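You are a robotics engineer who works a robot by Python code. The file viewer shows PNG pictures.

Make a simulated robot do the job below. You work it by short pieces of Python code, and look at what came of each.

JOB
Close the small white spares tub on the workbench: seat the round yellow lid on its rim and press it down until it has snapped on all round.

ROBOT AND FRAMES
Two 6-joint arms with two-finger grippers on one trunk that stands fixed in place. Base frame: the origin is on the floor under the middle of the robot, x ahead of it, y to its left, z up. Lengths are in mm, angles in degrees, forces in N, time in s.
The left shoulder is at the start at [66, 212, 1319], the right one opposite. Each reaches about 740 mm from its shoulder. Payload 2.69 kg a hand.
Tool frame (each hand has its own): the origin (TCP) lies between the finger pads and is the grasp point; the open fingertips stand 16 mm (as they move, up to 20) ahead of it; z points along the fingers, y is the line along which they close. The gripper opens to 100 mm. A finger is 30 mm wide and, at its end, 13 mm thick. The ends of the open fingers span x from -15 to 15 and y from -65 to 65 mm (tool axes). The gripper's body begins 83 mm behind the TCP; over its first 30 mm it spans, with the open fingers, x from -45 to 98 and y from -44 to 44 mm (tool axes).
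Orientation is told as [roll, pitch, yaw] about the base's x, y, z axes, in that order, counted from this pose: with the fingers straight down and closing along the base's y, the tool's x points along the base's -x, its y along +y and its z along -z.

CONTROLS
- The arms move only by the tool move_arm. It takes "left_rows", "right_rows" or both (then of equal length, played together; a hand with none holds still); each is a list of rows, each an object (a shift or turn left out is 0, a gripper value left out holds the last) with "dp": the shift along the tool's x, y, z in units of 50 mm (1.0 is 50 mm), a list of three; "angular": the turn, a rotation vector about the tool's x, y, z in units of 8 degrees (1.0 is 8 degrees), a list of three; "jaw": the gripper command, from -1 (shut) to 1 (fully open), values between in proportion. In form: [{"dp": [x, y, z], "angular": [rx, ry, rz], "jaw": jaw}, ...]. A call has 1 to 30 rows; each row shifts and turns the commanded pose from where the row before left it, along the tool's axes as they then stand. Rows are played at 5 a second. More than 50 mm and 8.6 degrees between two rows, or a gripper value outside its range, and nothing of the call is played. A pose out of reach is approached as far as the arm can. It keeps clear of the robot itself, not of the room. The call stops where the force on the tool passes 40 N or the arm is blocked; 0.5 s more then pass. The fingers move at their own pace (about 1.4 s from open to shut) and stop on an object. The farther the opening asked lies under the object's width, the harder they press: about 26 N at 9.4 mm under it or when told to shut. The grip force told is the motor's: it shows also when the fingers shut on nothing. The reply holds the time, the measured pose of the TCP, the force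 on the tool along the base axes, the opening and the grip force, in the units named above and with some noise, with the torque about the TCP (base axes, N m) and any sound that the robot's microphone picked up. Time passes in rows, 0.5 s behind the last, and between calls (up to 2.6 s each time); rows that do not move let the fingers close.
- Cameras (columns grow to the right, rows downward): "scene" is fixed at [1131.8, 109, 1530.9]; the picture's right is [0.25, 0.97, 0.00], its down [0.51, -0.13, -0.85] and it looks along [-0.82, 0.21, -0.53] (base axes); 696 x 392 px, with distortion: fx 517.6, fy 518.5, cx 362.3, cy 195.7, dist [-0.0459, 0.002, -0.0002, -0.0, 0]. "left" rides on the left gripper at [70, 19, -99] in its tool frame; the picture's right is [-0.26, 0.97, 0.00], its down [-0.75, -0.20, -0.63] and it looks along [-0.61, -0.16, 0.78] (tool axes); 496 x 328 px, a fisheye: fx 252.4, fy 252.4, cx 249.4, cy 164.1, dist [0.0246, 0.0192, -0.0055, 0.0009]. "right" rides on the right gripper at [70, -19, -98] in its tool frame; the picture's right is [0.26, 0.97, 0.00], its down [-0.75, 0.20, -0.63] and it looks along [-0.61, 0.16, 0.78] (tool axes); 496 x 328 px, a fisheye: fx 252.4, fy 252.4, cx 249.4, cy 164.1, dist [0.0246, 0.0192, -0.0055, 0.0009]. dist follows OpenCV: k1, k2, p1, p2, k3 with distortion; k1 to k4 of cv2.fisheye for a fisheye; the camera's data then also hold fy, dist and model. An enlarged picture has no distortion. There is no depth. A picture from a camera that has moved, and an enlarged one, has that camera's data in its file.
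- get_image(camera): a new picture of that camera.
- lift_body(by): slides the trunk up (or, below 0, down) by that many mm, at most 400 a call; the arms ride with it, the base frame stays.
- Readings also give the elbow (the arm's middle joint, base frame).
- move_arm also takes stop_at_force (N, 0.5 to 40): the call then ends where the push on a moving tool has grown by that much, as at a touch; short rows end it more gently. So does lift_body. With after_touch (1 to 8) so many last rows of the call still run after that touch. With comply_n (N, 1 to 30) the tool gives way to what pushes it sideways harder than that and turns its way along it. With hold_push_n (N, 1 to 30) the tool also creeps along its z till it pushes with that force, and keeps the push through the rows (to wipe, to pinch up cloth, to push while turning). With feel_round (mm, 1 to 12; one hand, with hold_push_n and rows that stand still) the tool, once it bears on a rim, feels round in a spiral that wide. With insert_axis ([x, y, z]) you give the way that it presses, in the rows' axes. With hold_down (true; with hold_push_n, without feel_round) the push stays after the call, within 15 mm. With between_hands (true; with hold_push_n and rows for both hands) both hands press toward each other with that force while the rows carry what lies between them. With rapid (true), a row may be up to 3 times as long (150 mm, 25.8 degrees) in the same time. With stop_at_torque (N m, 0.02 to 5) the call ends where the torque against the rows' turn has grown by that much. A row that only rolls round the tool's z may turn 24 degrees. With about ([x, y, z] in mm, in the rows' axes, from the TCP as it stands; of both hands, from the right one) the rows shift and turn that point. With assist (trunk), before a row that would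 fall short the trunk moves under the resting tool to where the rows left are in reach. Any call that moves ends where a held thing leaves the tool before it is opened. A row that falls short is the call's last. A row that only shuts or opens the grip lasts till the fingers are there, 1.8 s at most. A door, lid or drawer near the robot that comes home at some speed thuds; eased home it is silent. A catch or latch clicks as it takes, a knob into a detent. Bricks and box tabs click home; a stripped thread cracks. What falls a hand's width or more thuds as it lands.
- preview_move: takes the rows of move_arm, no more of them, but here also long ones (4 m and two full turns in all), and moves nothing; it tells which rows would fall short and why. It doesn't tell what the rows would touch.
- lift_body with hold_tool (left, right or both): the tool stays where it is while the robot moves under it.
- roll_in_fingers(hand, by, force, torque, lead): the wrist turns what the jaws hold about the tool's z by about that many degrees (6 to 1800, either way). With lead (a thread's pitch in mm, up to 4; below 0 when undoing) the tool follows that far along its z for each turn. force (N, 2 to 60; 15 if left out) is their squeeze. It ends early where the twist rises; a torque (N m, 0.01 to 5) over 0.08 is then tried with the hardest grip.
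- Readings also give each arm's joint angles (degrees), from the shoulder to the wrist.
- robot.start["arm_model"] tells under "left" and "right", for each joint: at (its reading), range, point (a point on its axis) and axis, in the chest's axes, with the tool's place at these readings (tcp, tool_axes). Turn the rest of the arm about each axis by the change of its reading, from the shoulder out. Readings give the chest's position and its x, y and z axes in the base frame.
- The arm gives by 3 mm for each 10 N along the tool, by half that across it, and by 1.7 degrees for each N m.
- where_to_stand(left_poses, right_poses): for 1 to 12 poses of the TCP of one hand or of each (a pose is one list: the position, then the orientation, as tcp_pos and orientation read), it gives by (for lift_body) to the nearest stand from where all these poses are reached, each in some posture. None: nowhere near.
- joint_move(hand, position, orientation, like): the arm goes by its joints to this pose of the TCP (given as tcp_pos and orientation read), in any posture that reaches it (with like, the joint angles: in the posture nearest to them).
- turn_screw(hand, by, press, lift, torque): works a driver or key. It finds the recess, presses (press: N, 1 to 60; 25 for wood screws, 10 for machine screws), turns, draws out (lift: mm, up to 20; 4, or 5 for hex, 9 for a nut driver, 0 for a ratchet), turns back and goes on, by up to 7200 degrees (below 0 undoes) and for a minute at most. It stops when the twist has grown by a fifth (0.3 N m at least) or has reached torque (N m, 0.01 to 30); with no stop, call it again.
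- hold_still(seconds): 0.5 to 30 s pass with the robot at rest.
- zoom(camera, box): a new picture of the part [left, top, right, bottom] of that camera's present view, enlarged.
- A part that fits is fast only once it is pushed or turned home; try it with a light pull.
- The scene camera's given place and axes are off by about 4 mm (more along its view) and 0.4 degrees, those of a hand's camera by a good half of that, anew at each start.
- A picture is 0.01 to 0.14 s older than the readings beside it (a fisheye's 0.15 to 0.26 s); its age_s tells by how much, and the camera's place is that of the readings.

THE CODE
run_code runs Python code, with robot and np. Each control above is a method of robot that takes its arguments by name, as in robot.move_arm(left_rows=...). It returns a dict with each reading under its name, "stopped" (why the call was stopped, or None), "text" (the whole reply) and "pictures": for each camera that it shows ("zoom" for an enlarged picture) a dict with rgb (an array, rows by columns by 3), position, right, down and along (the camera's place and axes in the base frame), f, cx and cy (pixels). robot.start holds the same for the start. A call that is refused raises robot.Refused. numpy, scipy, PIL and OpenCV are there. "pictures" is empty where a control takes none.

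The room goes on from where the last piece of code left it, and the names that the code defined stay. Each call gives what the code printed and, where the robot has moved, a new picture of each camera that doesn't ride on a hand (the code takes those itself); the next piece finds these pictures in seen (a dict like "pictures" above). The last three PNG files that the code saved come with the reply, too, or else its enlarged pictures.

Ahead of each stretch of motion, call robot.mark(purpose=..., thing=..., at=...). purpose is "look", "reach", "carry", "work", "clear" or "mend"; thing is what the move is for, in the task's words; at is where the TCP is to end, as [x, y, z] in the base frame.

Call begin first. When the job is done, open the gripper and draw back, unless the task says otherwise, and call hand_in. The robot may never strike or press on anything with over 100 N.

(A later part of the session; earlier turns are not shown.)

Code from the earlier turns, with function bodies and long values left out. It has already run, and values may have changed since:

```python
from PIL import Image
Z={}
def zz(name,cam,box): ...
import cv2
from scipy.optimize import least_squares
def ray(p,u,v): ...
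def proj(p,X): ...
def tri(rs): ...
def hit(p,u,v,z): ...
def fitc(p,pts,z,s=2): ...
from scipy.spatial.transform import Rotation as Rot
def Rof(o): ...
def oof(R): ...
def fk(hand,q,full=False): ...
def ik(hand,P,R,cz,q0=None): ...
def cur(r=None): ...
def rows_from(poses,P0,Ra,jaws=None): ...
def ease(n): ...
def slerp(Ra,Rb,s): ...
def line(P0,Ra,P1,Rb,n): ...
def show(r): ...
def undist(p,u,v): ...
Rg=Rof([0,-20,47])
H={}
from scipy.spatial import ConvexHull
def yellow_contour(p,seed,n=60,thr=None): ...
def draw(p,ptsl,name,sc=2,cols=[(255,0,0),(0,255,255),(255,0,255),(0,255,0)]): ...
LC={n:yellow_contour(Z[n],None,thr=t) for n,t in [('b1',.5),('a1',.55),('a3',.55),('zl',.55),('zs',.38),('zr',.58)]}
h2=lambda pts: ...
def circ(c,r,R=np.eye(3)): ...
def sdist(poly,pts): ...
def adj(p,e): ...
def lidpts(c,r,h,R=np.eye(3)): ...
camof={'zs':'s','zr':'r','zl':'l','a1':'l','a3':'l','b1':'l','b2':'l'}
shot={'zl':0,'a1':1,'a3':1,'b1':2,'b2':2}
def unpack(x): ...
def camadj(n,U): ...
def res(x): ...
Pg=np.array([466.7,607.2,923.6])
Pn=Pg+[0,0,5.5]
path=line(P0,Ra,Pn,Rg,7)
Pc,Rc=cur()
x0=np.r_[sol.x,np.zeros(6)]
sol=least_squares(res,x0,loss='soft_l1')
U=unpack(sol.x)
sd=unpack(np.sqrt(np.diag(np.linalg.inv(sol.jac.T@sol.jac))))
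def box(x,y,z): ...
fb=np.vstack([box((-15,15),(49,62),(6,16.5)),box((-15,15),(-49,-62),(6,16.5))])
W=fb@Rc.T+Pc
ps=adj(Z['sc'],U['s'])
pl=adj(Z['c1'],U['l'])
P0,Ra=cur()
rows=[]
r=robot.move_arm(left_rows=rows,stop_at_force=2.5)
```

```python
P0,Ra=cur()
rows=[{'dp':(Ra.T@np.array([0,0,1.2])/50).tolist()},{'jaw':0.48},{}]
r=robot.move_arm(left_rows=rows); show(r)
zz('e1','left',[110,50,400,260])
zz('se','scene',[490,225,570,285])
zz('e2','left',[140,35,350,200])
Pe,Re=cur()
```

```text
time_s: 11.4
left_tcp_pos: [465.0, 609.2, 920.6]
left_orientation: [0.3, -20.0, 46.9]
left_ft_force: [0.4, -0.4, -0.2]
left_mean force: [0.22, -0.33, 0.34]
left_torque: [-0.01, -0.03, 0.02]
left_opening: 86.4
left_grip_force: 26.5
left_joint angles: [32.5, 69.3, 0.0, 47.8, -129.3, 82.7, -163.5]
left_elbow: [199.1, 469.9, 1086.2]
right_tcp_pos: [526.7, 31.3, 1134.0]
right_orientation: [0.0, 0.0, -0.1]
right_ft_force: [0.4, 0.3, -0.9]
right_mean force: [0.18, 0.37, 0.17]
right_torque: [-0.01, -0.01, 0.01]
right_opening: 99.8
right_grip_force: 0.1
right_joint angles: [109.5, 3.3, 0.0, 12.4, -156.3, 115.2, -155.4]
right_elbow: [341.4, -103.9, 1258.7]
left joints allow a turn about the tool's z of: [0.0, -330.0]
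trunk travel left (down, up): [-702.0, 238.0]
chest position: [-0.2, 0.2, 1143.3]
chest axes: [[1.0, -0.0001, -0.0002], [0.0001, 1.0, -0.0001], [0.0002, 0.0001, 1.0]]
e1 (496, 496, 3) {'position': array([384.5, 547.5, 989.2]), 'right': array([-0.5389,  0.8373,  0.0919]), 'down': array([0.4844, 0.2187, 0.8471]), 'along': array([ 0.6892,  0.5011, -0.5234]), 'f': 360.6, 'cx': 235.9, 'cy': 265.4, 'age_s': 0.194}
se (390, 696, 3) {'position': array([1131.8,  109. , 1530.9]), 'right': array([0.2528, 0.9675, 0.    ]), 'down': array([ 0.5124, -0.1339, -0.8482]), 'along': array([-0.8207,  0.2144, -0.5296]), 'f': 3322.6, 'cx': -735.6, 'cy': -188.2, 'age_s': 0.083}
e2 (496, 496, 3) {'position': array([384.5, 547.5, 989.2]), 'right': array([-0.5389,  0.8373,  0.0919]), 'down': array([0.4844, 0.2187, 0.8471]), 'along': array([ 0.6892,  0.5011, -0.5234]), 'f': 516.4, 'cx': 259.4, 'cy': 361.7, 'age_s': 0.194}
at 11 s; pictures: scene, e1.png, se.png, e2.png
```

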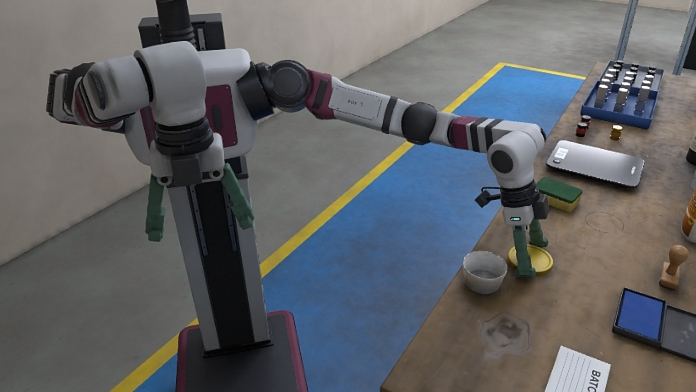

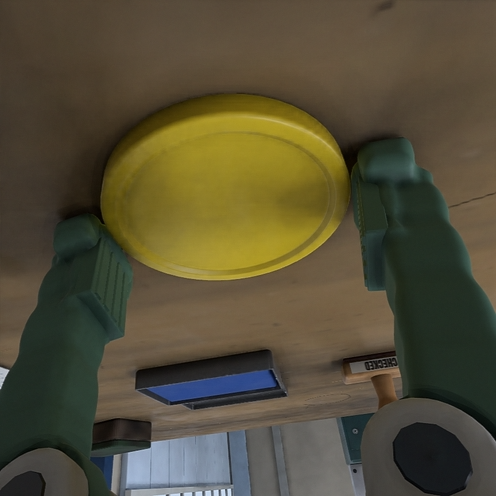

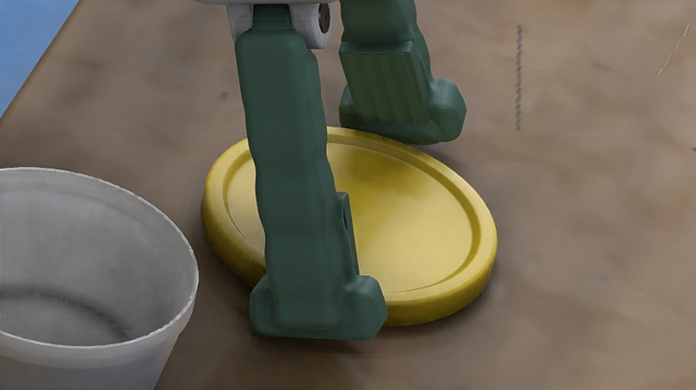

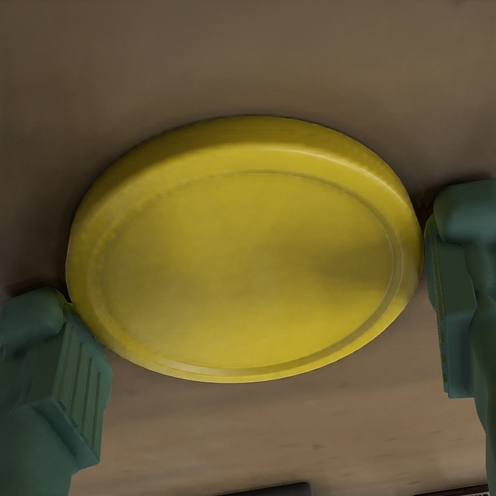

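```python
def fit_lid(views,x0,tilt=True):
    def f(x):
        R=Rot.from_rotvec([x[3],x[4],0],degrees=True).as_matrix() if tilt else np.eye(3)
        o=[sdist(proj(p,lidpts(x[:3],U['rl'],U['hl'],R)),c) for p,c in views]
        return np.concatenate(o+[x[3:5]*0.01])
    s=least_squares(f,x0,loss='soft_l1'); return s.x,np.sqrt(np.mean(s.fun**2))
ce=yellow_contour(Z['e2'],None,n=120,thr=.5)
ce=ce[~(((ce[:,0]<125)&(ce[:,1]>285))|((ce[:,0]>405)&(ce[:,1]>215)&(ce[:,1]<320)))]
pe=adj(Z['e2'],U['l'])
for t in (False,True): print(fit_lid([(pe,ce)],np.r_[466,607,900,0,0.],t))
xl,_=fit_lid([(pe,ce)],np.r_[466,607,900,0,0.],False)
lid_tool=Re.T@(xl[:3]-Pe); print(lid_tool)
tub=np.r_[U['tub'],U['zt']+U['ht']]; print(tub)
Pover=tub+[0,0,14]-Rg@lid_tool; print(Pover)
P0,Ra=cur()
def bez(ctrl,s):
    c=np.array(ctrl,float)
    while len(c)>1: c=c[:-1]*(1-s)+c[1:]*s
    return c[0]
ctrl=[P0,P0+[-3,-3,55],P0+[-3,-8,85],Pover+[-8,40,18],Pover]
path=[(bez(ctrl,s),Rg) for s in ease(13)]
for P,_ in path:
    L=P+Rg@lid_tool; print((L-tub).round(1), np.hypot(*(L-tub)[:2]).round())
rows=rows_from(path,P0,Ra)
print(robot.preview_move(left_rows=rows)['text'])
```

```text
(array([465.7441549 , 606.86263421, 900.19141315,   0.        ,
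         0.        ]), np.float64(2.7171814939032517))
(array([4.65404371e+02, 6.06772977e+02, 9.00433001e+02, 4.90304733e-01,
       9.12058072e-01]), np.float64(2.4322334619427535))
[ 8.10608261 -2.23865377 18.7565273 ]
[499.29142443 491.01015029 941.1815658 ]
[498.47401775 493.41608037 975.57937963]
[-33.6 115.6 -37.8] 120.0
[-34.1 115.  -28.9] 120.0
[-34.5 113.6 -15.8] 119.0
[-34.4 110.5  -1. ] 116.0
[-32.9 104.1  12.7] 109.0
[-29.4  93.2  23. ] 98.0
[-24.   77.4  28.4] 81.0
[-17.3  58.5  29.2] 61.0
[-10.8  39.   26.5] 40.0
[-5.6 22.1 22.2] 23.0
[-2.2  9.6 18. ] 10.0
[-0.5  2.4 15. ] 2.0
[ 0.  0. 14.] 0.0
every row is in reach
at 11 s; pictures: scene
```

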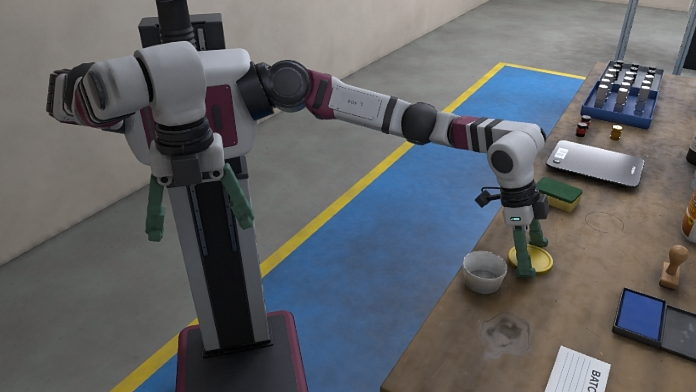

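```python
robot.mark(purpose='carry',thing='round yellow lid',at=(Pover-[0,0,16]).round().tolist())
r=robot.move_arm(left_rows=rows); show(r)
zz('g0','left',[110,0,400,260])
zz('sg','scene',[445,228,530,300])
zz('g1','left',[140,15,350,200])
Pgg,Rgg=cur()
for n in ['g1','sg']:
    im=Image.fromarray(Z[n]['rgb']); im.resize((im.width*2,im.height*2),Image.BICUBIC).save(n+'b.png')
```

```text
time_s: 14.5
left_tcp_pos: [500.0, 495.3, 976.6]
left_orientation: [-0.2, -19.7, 47.2]
left_ft_force: [1.2, -1.0, -0.2]
left_torque: [0.0, 0.0, -0.01]
left_opening: 86.4
left_grip_force: 26.2
left_joint angles: [39.7, 63.7, 0.0, 70.7, -135.8, 102.9, -144.3]
left_elbow: [229.9, 451.1, 1078.5]
right_tcp_pos: [526.6, 31.5, 1134.1]
right_orientation: [0.0, 0.0, 0.0]
right_ft_force: [0.5, -1.1, -0.3]
right_torque: [-0.03, -0.01, -0.01]
right_opening: 99.8
right_grip_force: 0.1
right_joint angles: [109.5, 3.2, 0.0, 12.3, -156.3, 115.1, -155.4]
right_elbow: [343.2, -103.8, 1261.8]
left joints allow a turn about the tool's z of: [20.0, -310.0]
trunk travel left (down, up): [-702.0, 238.0]
chest position: [-0.2, 0.2, 1143.3]
chest axes: [[1.0, 0.0, -0.0002], [0.0, 1.0, -0.0002], [0.0002, 0.0002, 1.0]]
g0 (496, 496, 3) {'position': array([ 418.8,  434.8, 1046.5]), 'right': array([-0.543 ,  0.8355,  0.0834]), 'down': array([0.4793, 0.2269, 0.8478]), 'along': array([ 0.6895,  0.5004, -0.5237]), 'f': 331.6, 'cx': 235.7, 'cy': 315.1, 'age_s': 0.213}
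sg (390, 696, 3) {'position': array([1131.8,  109. , 1530.9]), 'right': array([0.2528, 0.9675, 0.    ]), 'down': array([ 0.5124, -0.1339, -0.8482]), 'along': array([-0.8207,  0.2144, -0.5296]), 'f': 2780.6, 'cx': -328.0, 'cy': -173.7, 'age_s': 0.07}
g1 (496, 496, 3) {'position': array([ 418.8,  434.8, 1046.5]), 'right': array([-0.543 ,  0.8355,  0.0834]), 'down': array([0.4793, 0.2269, 0.8478]), 'along': array([ 0.6895,  0.5004, -0.5237]), 'f': 500.3, 'cx': 259.6, 'cy': 386.8, 'age_s': 0.213}
at 14 s; pictures: scene, g1.png, g1b.png, sgb.png
```

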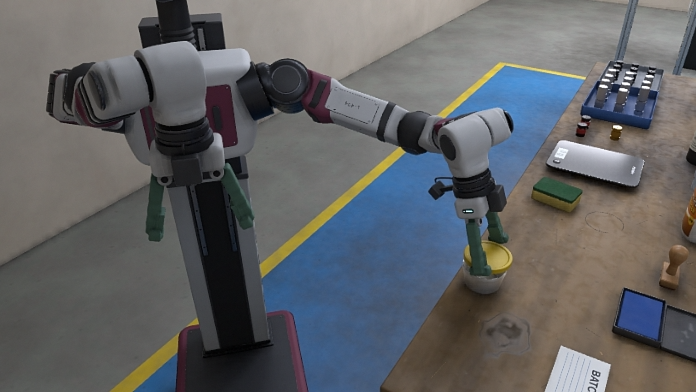

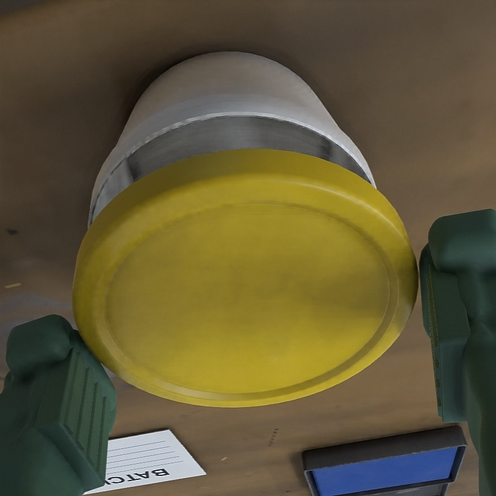

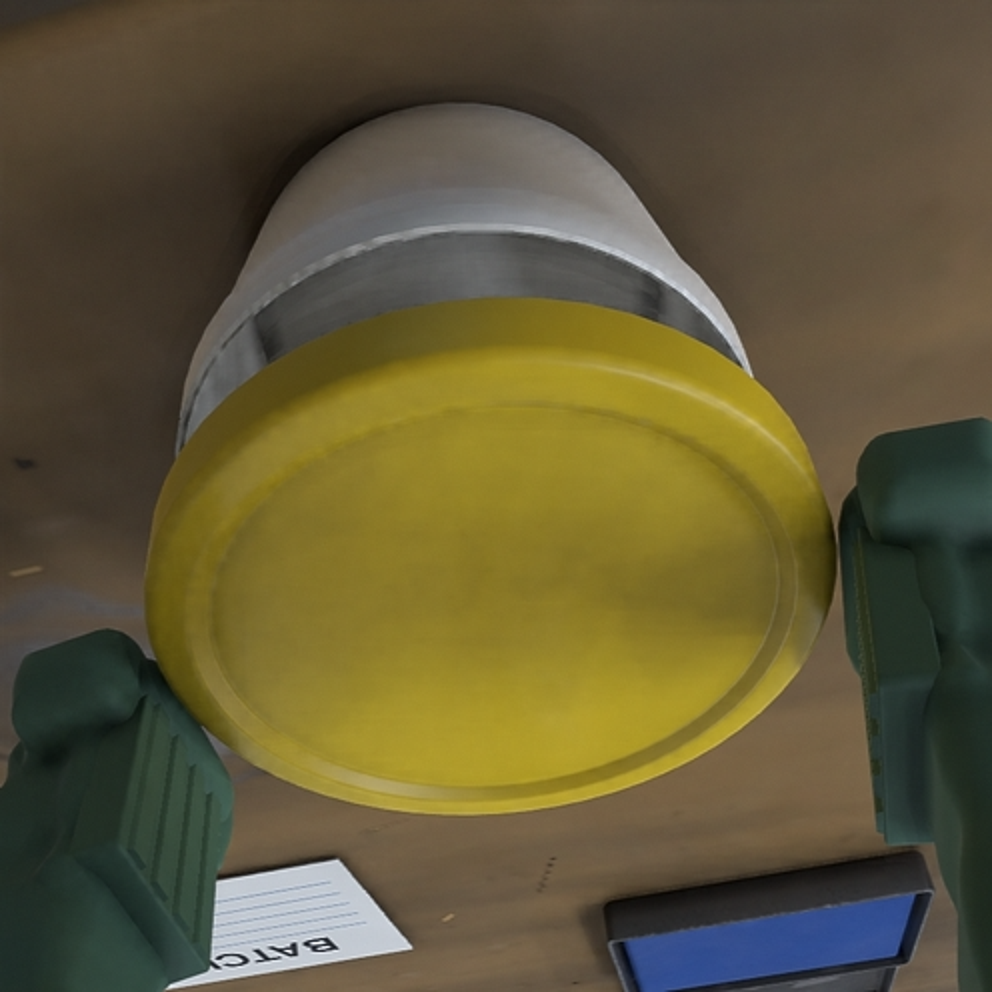

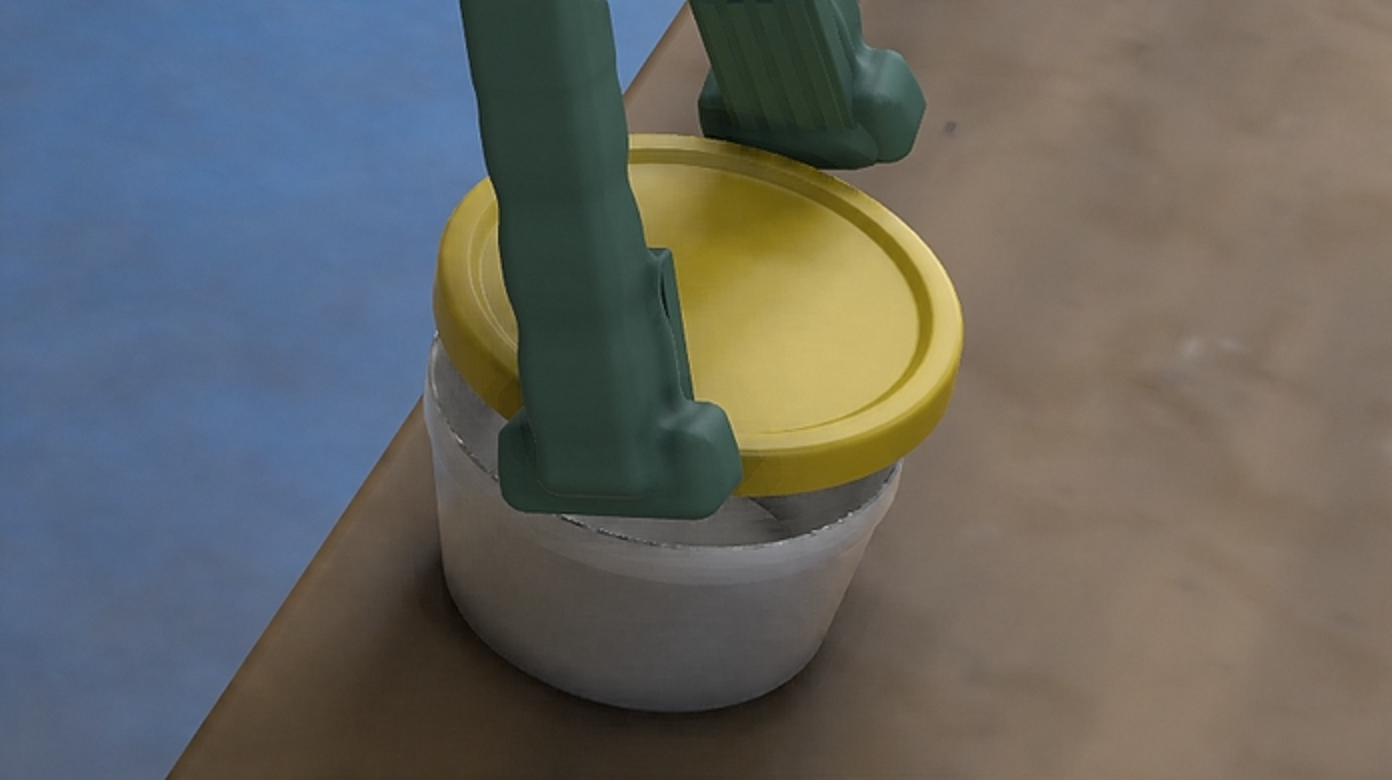

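```python
from scipy.ndimage import map_coordinates
def refine(p,poly_pts,keep,chan,w=4,sign=0):
    """snap hull points to the strongest edge along the normal"""
    h=ConvexHull(poly_pts); P=poly_pts[h.vertices]
    seg=np.roll(P,-1,0)-P; L=np.r_[0,np.cumsum(np.linalg.norm(seg,axis=1))]
    ss=np.linspace(0,L[-1],150,endpoint=False); Pc_=np.vstack([P,P[:1]])
    Q=np.stack([np.interp(ss,L,Pc_[:,0]),np.interp(ss,L,Pc_[:,1])],1)
    T=np.roll(Q,-1,0)-np.roll(Q,1,0); N=np.stack([T[:,1],-T[:,0]],1); N/=np.linalg.norm(N,axis=1)[:,None]
    im=cv2.GaussianBlur(chan(p['rgb'].astype(np.float32)),(0,0),0.8)
    t=np.arange(-w,w+.01,.1); out=[]
    for q,n in zip(Q,N):
        if not keep(q): continue
        v=map_coordinates(im,[q[1]+t*n[1],q[0]+t*n[0]],order=3); g=-np.gradient(v)
        i=np.argmax(g)
        if 2<i<len(t)-3: out.append(q+t[i]*n)
    return np.array(out)
ych=lambda im:(im[...,0]+im[...,1])/2-im[...,2]
pg=adj(Z['g1'],U['l']); psg=adj(Z['sg'],U['s'])
Lg=Pgg+Rgg@lid_tool
xg=np.r_[Lg,0,0]
kg=lambda q: not((q[0]<125 and q[1]>310) or (q[0]>405 and 240<q[1]<335))
ks=lambda q: not(238<q[0]<320 and q[1]<120) and not(250<q[0]<375 and q[1]>180)
for it in range(3):
    R=Rot.from_rotvec([xg[3],xg[4],0],degrees=True).as_matrix()
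    cg=refine(pg,proj(pg,lidpts(xg[:3],U['rl'],U['hl'],R)),kg,ych,w=6)
    xg,e=fit_lid([(pg,cg)],xg); print('hand',xg.round(2),e)
xs=xg.copy()
for it in range(3):
    R=Rot.from_rotvec([xs[3],xs[4],0],degrees=True).as_matrix()
    cs=refine(psg,proj(psg,lidpts(xs[:3],U['rl'],U['hl'],R)),ks,ych,w=6)
    xs,e=fit_lid([(pg,cg),(psg,cs)],xs); print('both',xs.round(2),e)
R=Rot.from_rotvec([xs[3],xs[4],0],degrees=True).as_matrix()
tp=np.vstack([circ(tub,U['rt']),circ(tub-[0,0,U['ht']],U['rb'])])
draw(Z['g1'],[cg,proj(pg,lidpts(xs[:3],U['rl'],U['hl'],R)),proj(pg,tp)],'o1.png')
draw(Z['sg'],[cs,proj(psg,lidpts(xs[:3],U['rl'],U['hl'],R)),proj(psg,tp)],'o2.png');
print(Lg,tub)
```

```text
hand [ 5.0044e+02  4.9378e+02  9.5753e+02 -4.1000e-01 -3.7000e-01] 0.205195544791295
hand [ 5.0044e+02  4.9378e+02  9.5752e+02 -3.6000e-01 -3.7000e-01] 0.20610797378238618
hand [ 5.0043e+02  4.9377e+02  9.5753e+02 -3.8000e-01 -3.6000e-01] 0.20131551410389092
both [ 5.0091e+02  4.9365e+02  9.5693e+02 -1.1700e+00 -9.5000e-01] 2.002668282263089
both [ 5.0092e+02  4.9365e+02  9.5692e+02 -1.0900e+00 -9.4000e-01] 2.0694383308597946
both [ 5.0094e+02  4.9366e+02  9.5690e+02 -1.0200e+00 -9.4000e-01] 2.1222421538783673
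[500.79945849 492.77214948 956.21622458] [499.29142443 491.01015029 941.1815658 ]
at 14 s; pictures: o1.png, o2.png
```

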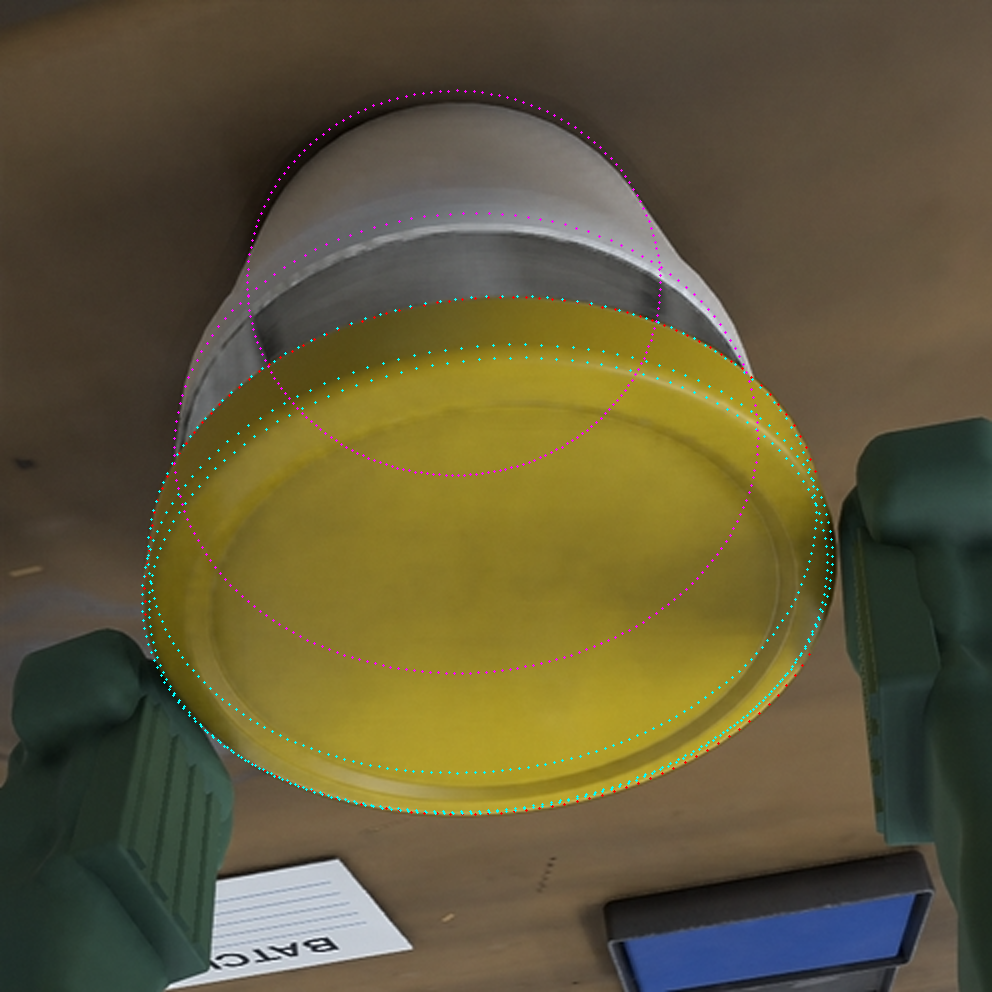

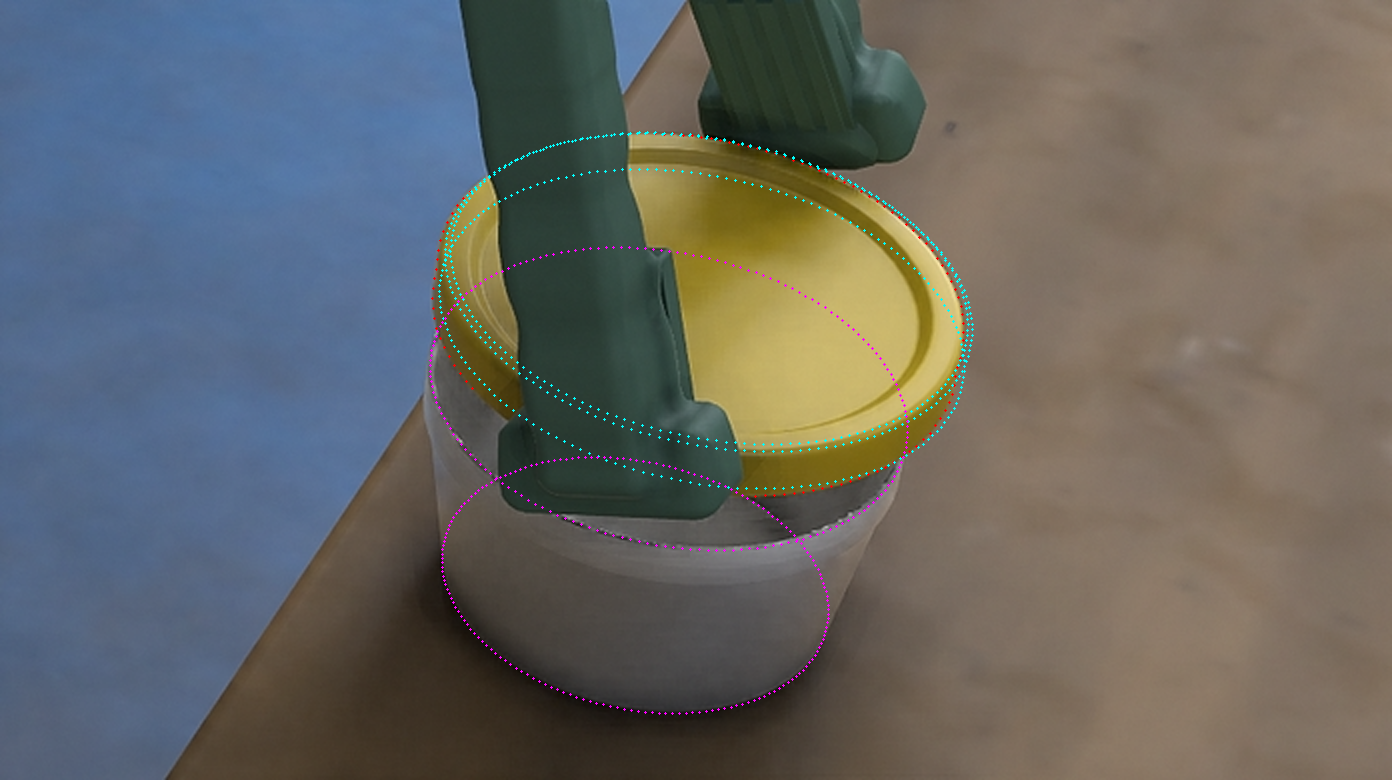

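```python
rim_g=h2([(186,425),(205,372),(243,318),(290,280),(340,256),(400,236),(470,227),(540,230),(600,245),(660,275),(710,318),(744,364)])
bot_g=h2([(290,180),(320,150),(360,124),(410,108),(455,103),(510,110),(560,128),(600,155)])
rim_sg=h2([(431,360),(437,400),(460,440),(492,475),(575,520),(640,540),(710,546),(780,541),(840,520),(885,487)])
def relfit(pg,cg,rim_g,bot_g,psg,cs,rim_sg,x0):
    def f(x):
        R=Rot.from_rotvec([x[3],x[4],0],degrees=True).as_matrix()
        p=adj(pg,x[5:11]); q=adj(psg,np.r_[x[11:13],0,0,0,0])
        L=lidpts(x[:3],U['rl'],U['hl'],R)
        o=[sdist(proj(p,L),cg)/2,sdist(proj(q,L),cs)/1.2,
           sdist(proj(p,circ(tub,U['rt'])),rim_g),sdist(proj(p,circ(tub-[0,0,U['ht']],U['rb'])),bot_g)/1.5,
           sdist(proj(q,circ(tub,U['rt'])),rim_sg),x[5:11]/[2,2,2,.15,.15,.15],x[11:13]/.3]
        return np.concatenate(o)
    s=least_squares(f,np.r_[x0,np.zeros(8)],loss='soft_l1')
    return s.x,np.sqrt(np.mean(s.fun**2)),np.sqrt(np.diag(np.linalg.inv(s.jac.T@s.jac)))
xr,e,sdv=relfit(pg,cg,rim_g,bot_g,psg,cs,rim_sg,xs)
print(xr.round(2),e,sdv.round(2)); print('lid-tub',(xr[:3]-tub).round(2))
R=Rot.from_rotvec([xr[3],xr[4],0],degrees=True).as_matrix()
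p_=adj(pg,xr[5:11]);q_=adj(psg,np.r_[xr[11:13],0,0,0,0])
draw(Z['g1'],[cg,proj(p_,lidpts(xr[:3],U['rl'],U['hl'],R)),proj(p_,tp)],'o1.png')
draw(Z['sg'],[cs,proj(q_,lidpts(xr[:3],U['rl'],U['hl'],R)),proj(q_,tp)],'o2.png');
```

```text
[ 5.0051e+02  4.9293e+02  9.5559e+02 -7.0000e-02 -2.2000e-01 -1.0500e+00
 -1.5700e+00  5.0000e-01  7.0000e-02  5.0000e-02  1.4000e-01  1.5000e-01
  3.1000e-01] 0.2881076759158252 [0.12 0.14 0.18 0.17 0.13 0.37 0.34 0.24 0.12 0.15 0.19 0.12 0.15]
lid-tub [ 1.22  1.92 14.41]
at 14 s; pictures: o1.png, o2.png
```

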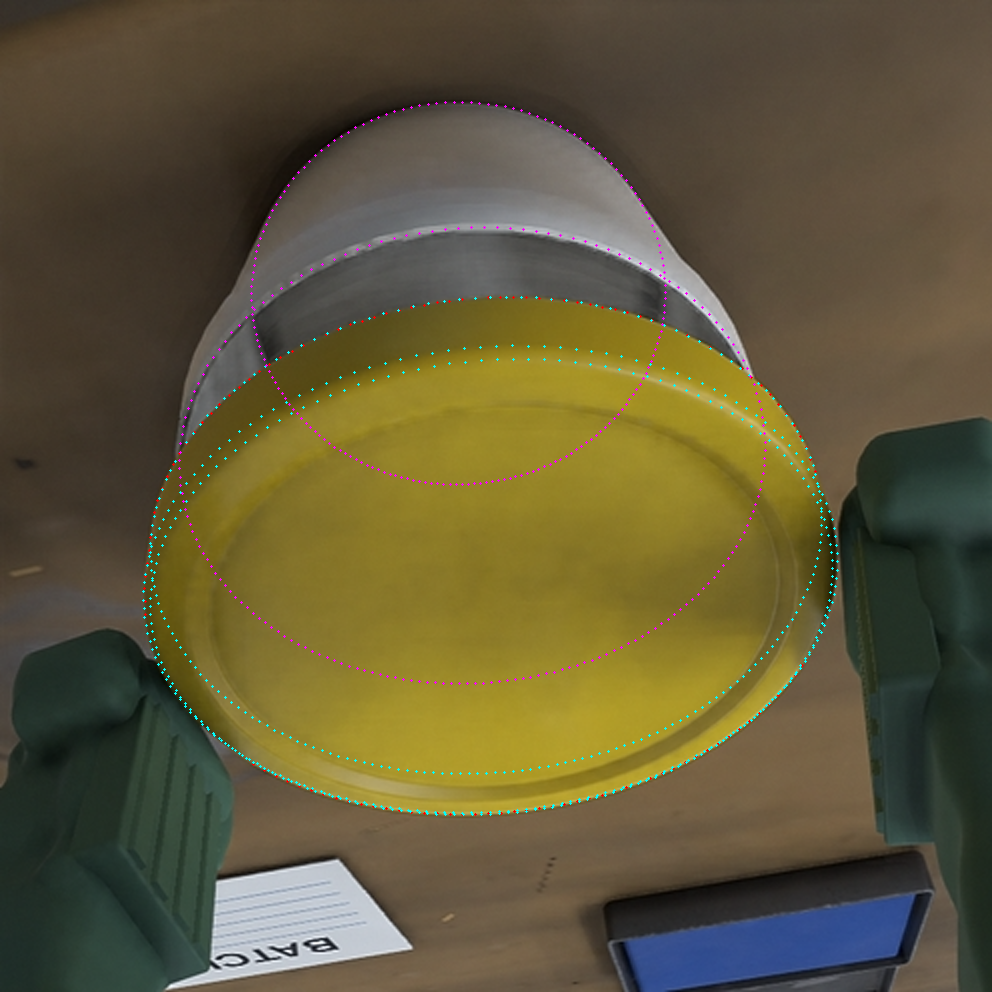

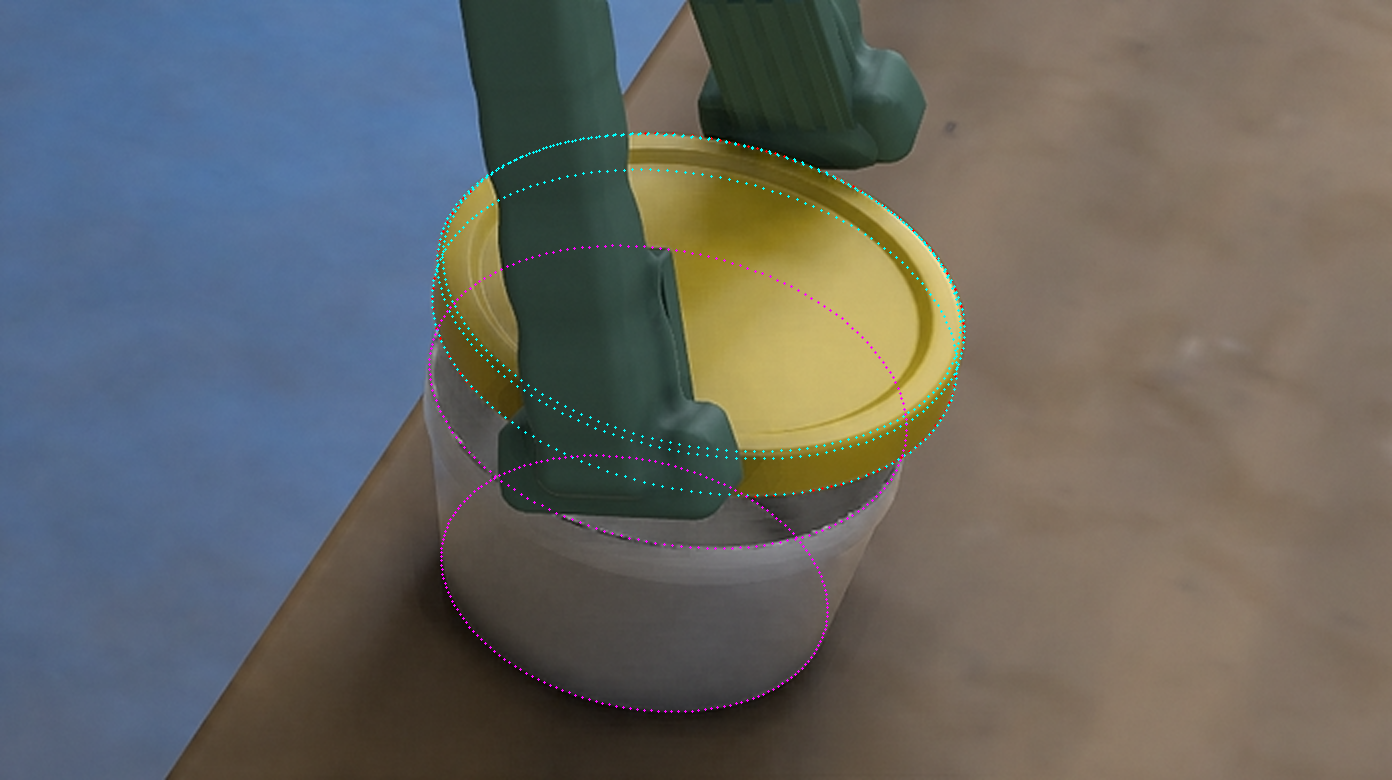

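```python
P0,Ra=cur()
path=line(P0,Ra,P0+[-1.2,-1.9,-11.2],Ra,4)
r=robot.move_arm(left_rows=rows_from(path,P0,Ra)); show(r)
Ph,Rh=cur()
zz('h1','left',[140,15,350,200]); zz('sh','scene',[445,228,530,300])
ph=adj(adj(Z['h1'],U['l']),xr[5:11]); psh=adj(adj(Z['sh'],U['s']),np.r_[xr[11:13],0,0,0,0])
xh=xr[:5].copy(); xh[:3]+=Ph-Pgg
R=Rot.from_rotvec([xh[3],xh[4],0],degrees=True).as_matrix()
draw(Z['h1'],[[],proj(ph,lidpts(xh[:3],U['rl'],U['hl'],R)[:180]),proj(ph,tp)],'o1.png')
draw(Z['sh'],[[],proj(psh,lidpts(xh[:3],U['rl'],U['hl'],R)[:180]),proj(psh,tp)],'o2.png'); print(xh[:3]-tub)
```

```text
time_s: 15.7
left_tcp_pos: [499.3, 490.8, 964.4]
left_orientation: [-0.2, -19.7, 47.2]
left_ft_force: [0.5, -0.2, 0.0]
left_torque: [-0.04, -0.03, -0.03]
left_opening: 86.4
left_grip_force: 26.3
left_joint angles: [37.9, 63.0, 0.0, 71.9, -135.8, 101.8, -143.3]
left_elbow: [225.3, 449.5, 1074.0]
right_tcp_pos: [526.8, 31.4, 1133.9]
right_orientation: [0.0, 0.0, -0.1]
right_ft_force: [0.3, -0.4, 1.1]
right_torque: [-0.02, 0.03, 0.04]
right_opening: 99.8
right_grip_force: 0.1
right_joint angles: [109.5, 3.3, 0.0, 12.4, -156.3, 115.2, -155.4]
right_elbow: [345.4, -104.4, 1260.4]
left joints allow a turn about the tool's z of: [20.0, -310.0]
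trunk travel left (down, up): [-702.0, 238.0]
chest position: [-0.1, 0.3, 1143.3]
chest axes: [[1.0, 0.0, -0.0003], [0.0, 1.0, -0.0002], [0.0003, 0.0002, 1.0]]
h1 (496, 496, 3) {'position': array([ 417. ,  431.5, 1033.1]), 'right': array([-0.5409,  0.8368,  0.0846]), 'down': array([0.481 , 0.2252, 0.8473]), 'along': array([ 0.69  ,  0.499 , -0.5243]), 'f': 500.3, 'cx': 259.6, 'cy': 386.8, 'age_s': 0.198}
sh (390, 696, 3) {'position': array([1131.8,  109. , 1530.9]), 'right': array([0.2528, 0.9675, 0.    ]), 'down': array([ 0.5124, -0.1339, -0.8482]), 'along': array([-0.8207,  0.2144, -0.5296]), 'f': 2780.6, 'cx': -328.0, 'cy': -173.7, 'age_s': 0.087}
[ 0.51635921 -2.57989883  2.21114315]
at 16 s; pictures: scene, sh.png, o1.png, o2.png
```

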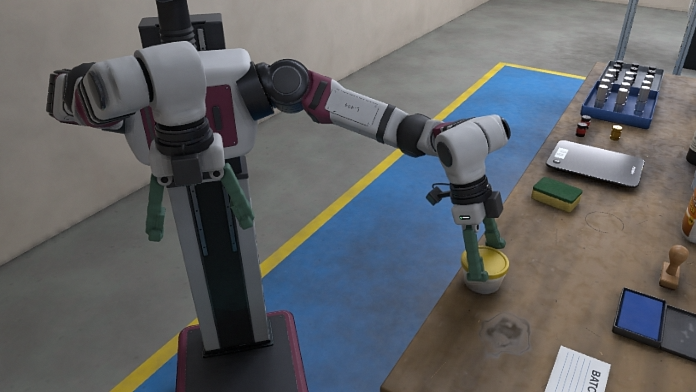

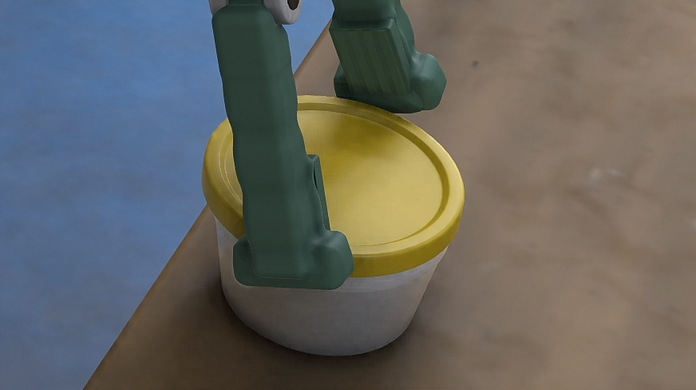

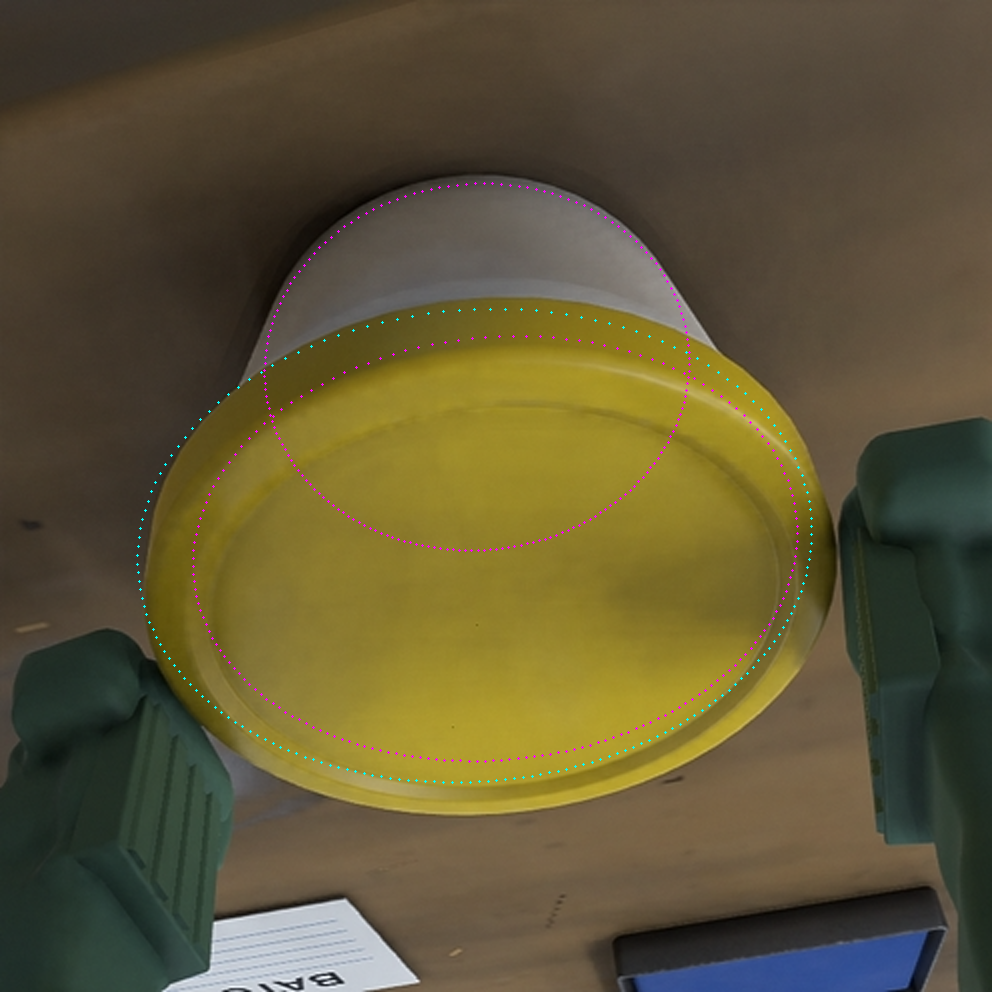

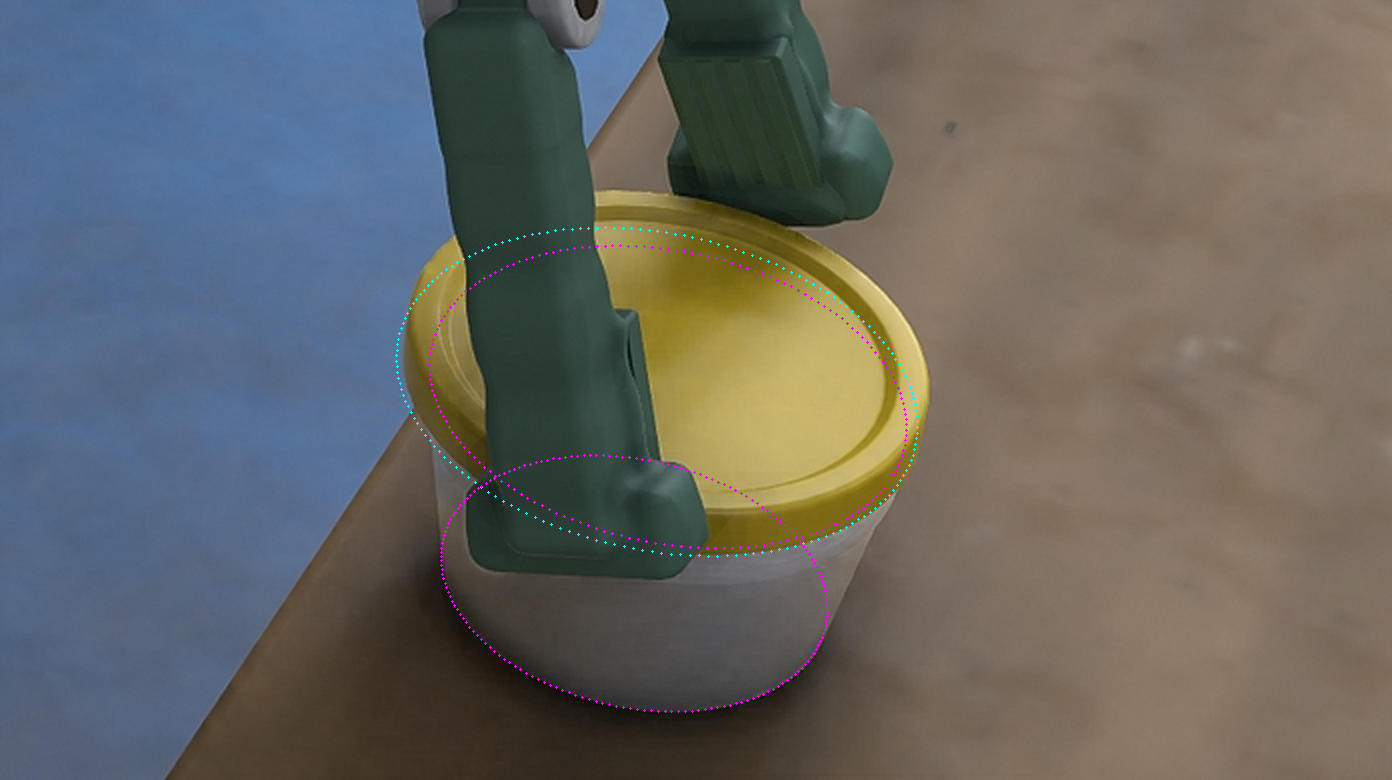

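```python
Rl=Rot.from_rotvec([xr[3],xr[4],0],degrees=True).as_matrix()
grey=lambda im:im.mean(2)
# tub bottom edge in both hand pictures, found the same way
def botedge(p,pic,xlim):
    q=dict(p);q['rgb']=pic['rgb']
    pr=proj(q,circ(tub-[0,0,U['ht']],U['rb'])); c=pr.mean(0)
    return refine(q,pr,lambda u:(u[1]<c[1]-45),lambda im:im[...,2],w=7)
bg=botedge(p_,Z['g1'],None); bh=botedge(ph,Z['h1'],None)
b0=sdist(proj(p_,circ(tub-[0,0,U['ht']],U['rb'])),bg); print('bias',b0.mean(),b0.std())
ks2=lambda q: not(222<q[0]<303 and q[1]<150) and not(232<q[0]<360 and q[1]>205)
x=xh.copy()
for it in range(2):
    csh=refine(psh,proj(psh,lidpts(x[:3],U['rl'],U['hl'],Rl)),ks2,ych,w=6)
    def f(d):
        p=dict(p_);p['position']=p_['position']+d
        return np.r_[sdist(proj(psh,lidpts(xr[:3]+d,U['rl'],U['hl'],Rl)),csh),sdist(proj(p,circ(tub-[0,0,U['ht']],U['rb'])),bh)-b0.mean()]
    s=least_squares(f,[-1,-2,-11.],loss='soft_l1'); x[:3]=xr[:3]+s.x
    print(s.x.round(2),np.sqrt(np.mean(s.fun**2)),np.sqrt(np.diag(np.linalg.inv(s.jac.T@s.jac))).round(2),'lid-tub',(x[:3]-tub).round(2))
offh=x[:3]-tub
```

```text
bias -0.11226808083252701 0.4764535690036564
[ -1.38  -3.04 -12.61] 0.5048011952651501 [0.04 0.05 0.06] lid-tub [-0.16 -1.12  1.81]
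[ -1.37  -3.04 -12.61] 0.5885603810006188 [0.04 0.05 0.06] lid-tub [-0.16 -1.12  1.8 ]
at 16 s; pictures: none, as the robot has not moved
```

```python
P0,Ra=cur()
steps=[[0.15,0.9,-0.5]]+[[0,0,-1.0]]*11
rows=[{'dp':(Ra.T@np.array(s)/50).tolist()} for s in steps]
r=robot.move_arm(left_rows=rows,stop_at_force=4); show(r)
Pi,Ri=cur()
zz('i1','left',[140,15,350,200]); zz('si','scene',[445,228,530,300])
for n in ['i1','si']:
    im=Image.fromarray(Z[n]['rgb']); im.resize((im.width*2,im.height*2),Image.BICUBIC).save(n+'b.png')
```

```text
time_s: 18.7
left_tcp_pos: [497.8, 493.2, 957.1]
left_orientation: [-0.2, -19.8, 47.2]
left_ft_force: [0.5, -0.5, 0.6]
left_torque: [0.03, -0.01, -0.01]
left_opening: 86.4
left_grip_force: 25.8
left_joint angles: [37.1, 62.6, 0.0, 71.6, -136.1, 100.7, -143.4]
left_elbow: [228.5, 449.0, 1070.9]
right_tcp_pos: [526.5, 31.3, 1134.0]
right_orientation: [0.0, 0.0, 0.0]
right_ft_force: [0.4, 0.1, -1.0]
right_torque: [0.0, 0.0, 0.01]
right_opening: 99.8
right_grip_force: 0.1
right_joint angles: [109.5, 3.2, 0.0, 12.4, -156.3, 115.2, -155.4]
right_elbow: [345.4, -104.4, 1260.4]
left joints allow a turn about the tool's z of: [20.0, -310.0]
trunk travel left (down, up): [-702.0, 238.0]
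chest position: [-0.3, 0.0, 1143.2]
chest axes: [[1.0, 0.0, -0.0001], [0.0, 1.0, 0.0], [0.0001, 0.0, 1.0]]
stopped in row 12 (left hand): the force on the tool changed by as much as was asked; the commanded pose now lies on the row's line, as far along as the tool got
i1 (496, 496, 3) {'position': array([ 416.3,  432. , 1026.4]), 'right': array([-0.5428,  0.8355,  0.0847]), 'down': array([0.4793, 0.2253, 0.8483]), 'along': array([ 0.6897,  0.5011, -0.5227]), 'f': 500.3, 'cx': 259.6, 'cy': 386.8, 'age_s': 0.217}
si (390, 696, 3) {'position': array([1131.8,  109. , 1530.9]), 'right': array([0.2528, 0.9675, 0.    ]), 'down': array([ 0.5124, -0.1339, -0.8482]), 'along': array([-0.8207,  0.2144, -0.5296]), 'f': 2780.6, 'cx': -328.0, 'cy': -173.7, 'age_s': 0.073}
at 19 s; pictures: scene, si.png, i1b.png, sib.png
```

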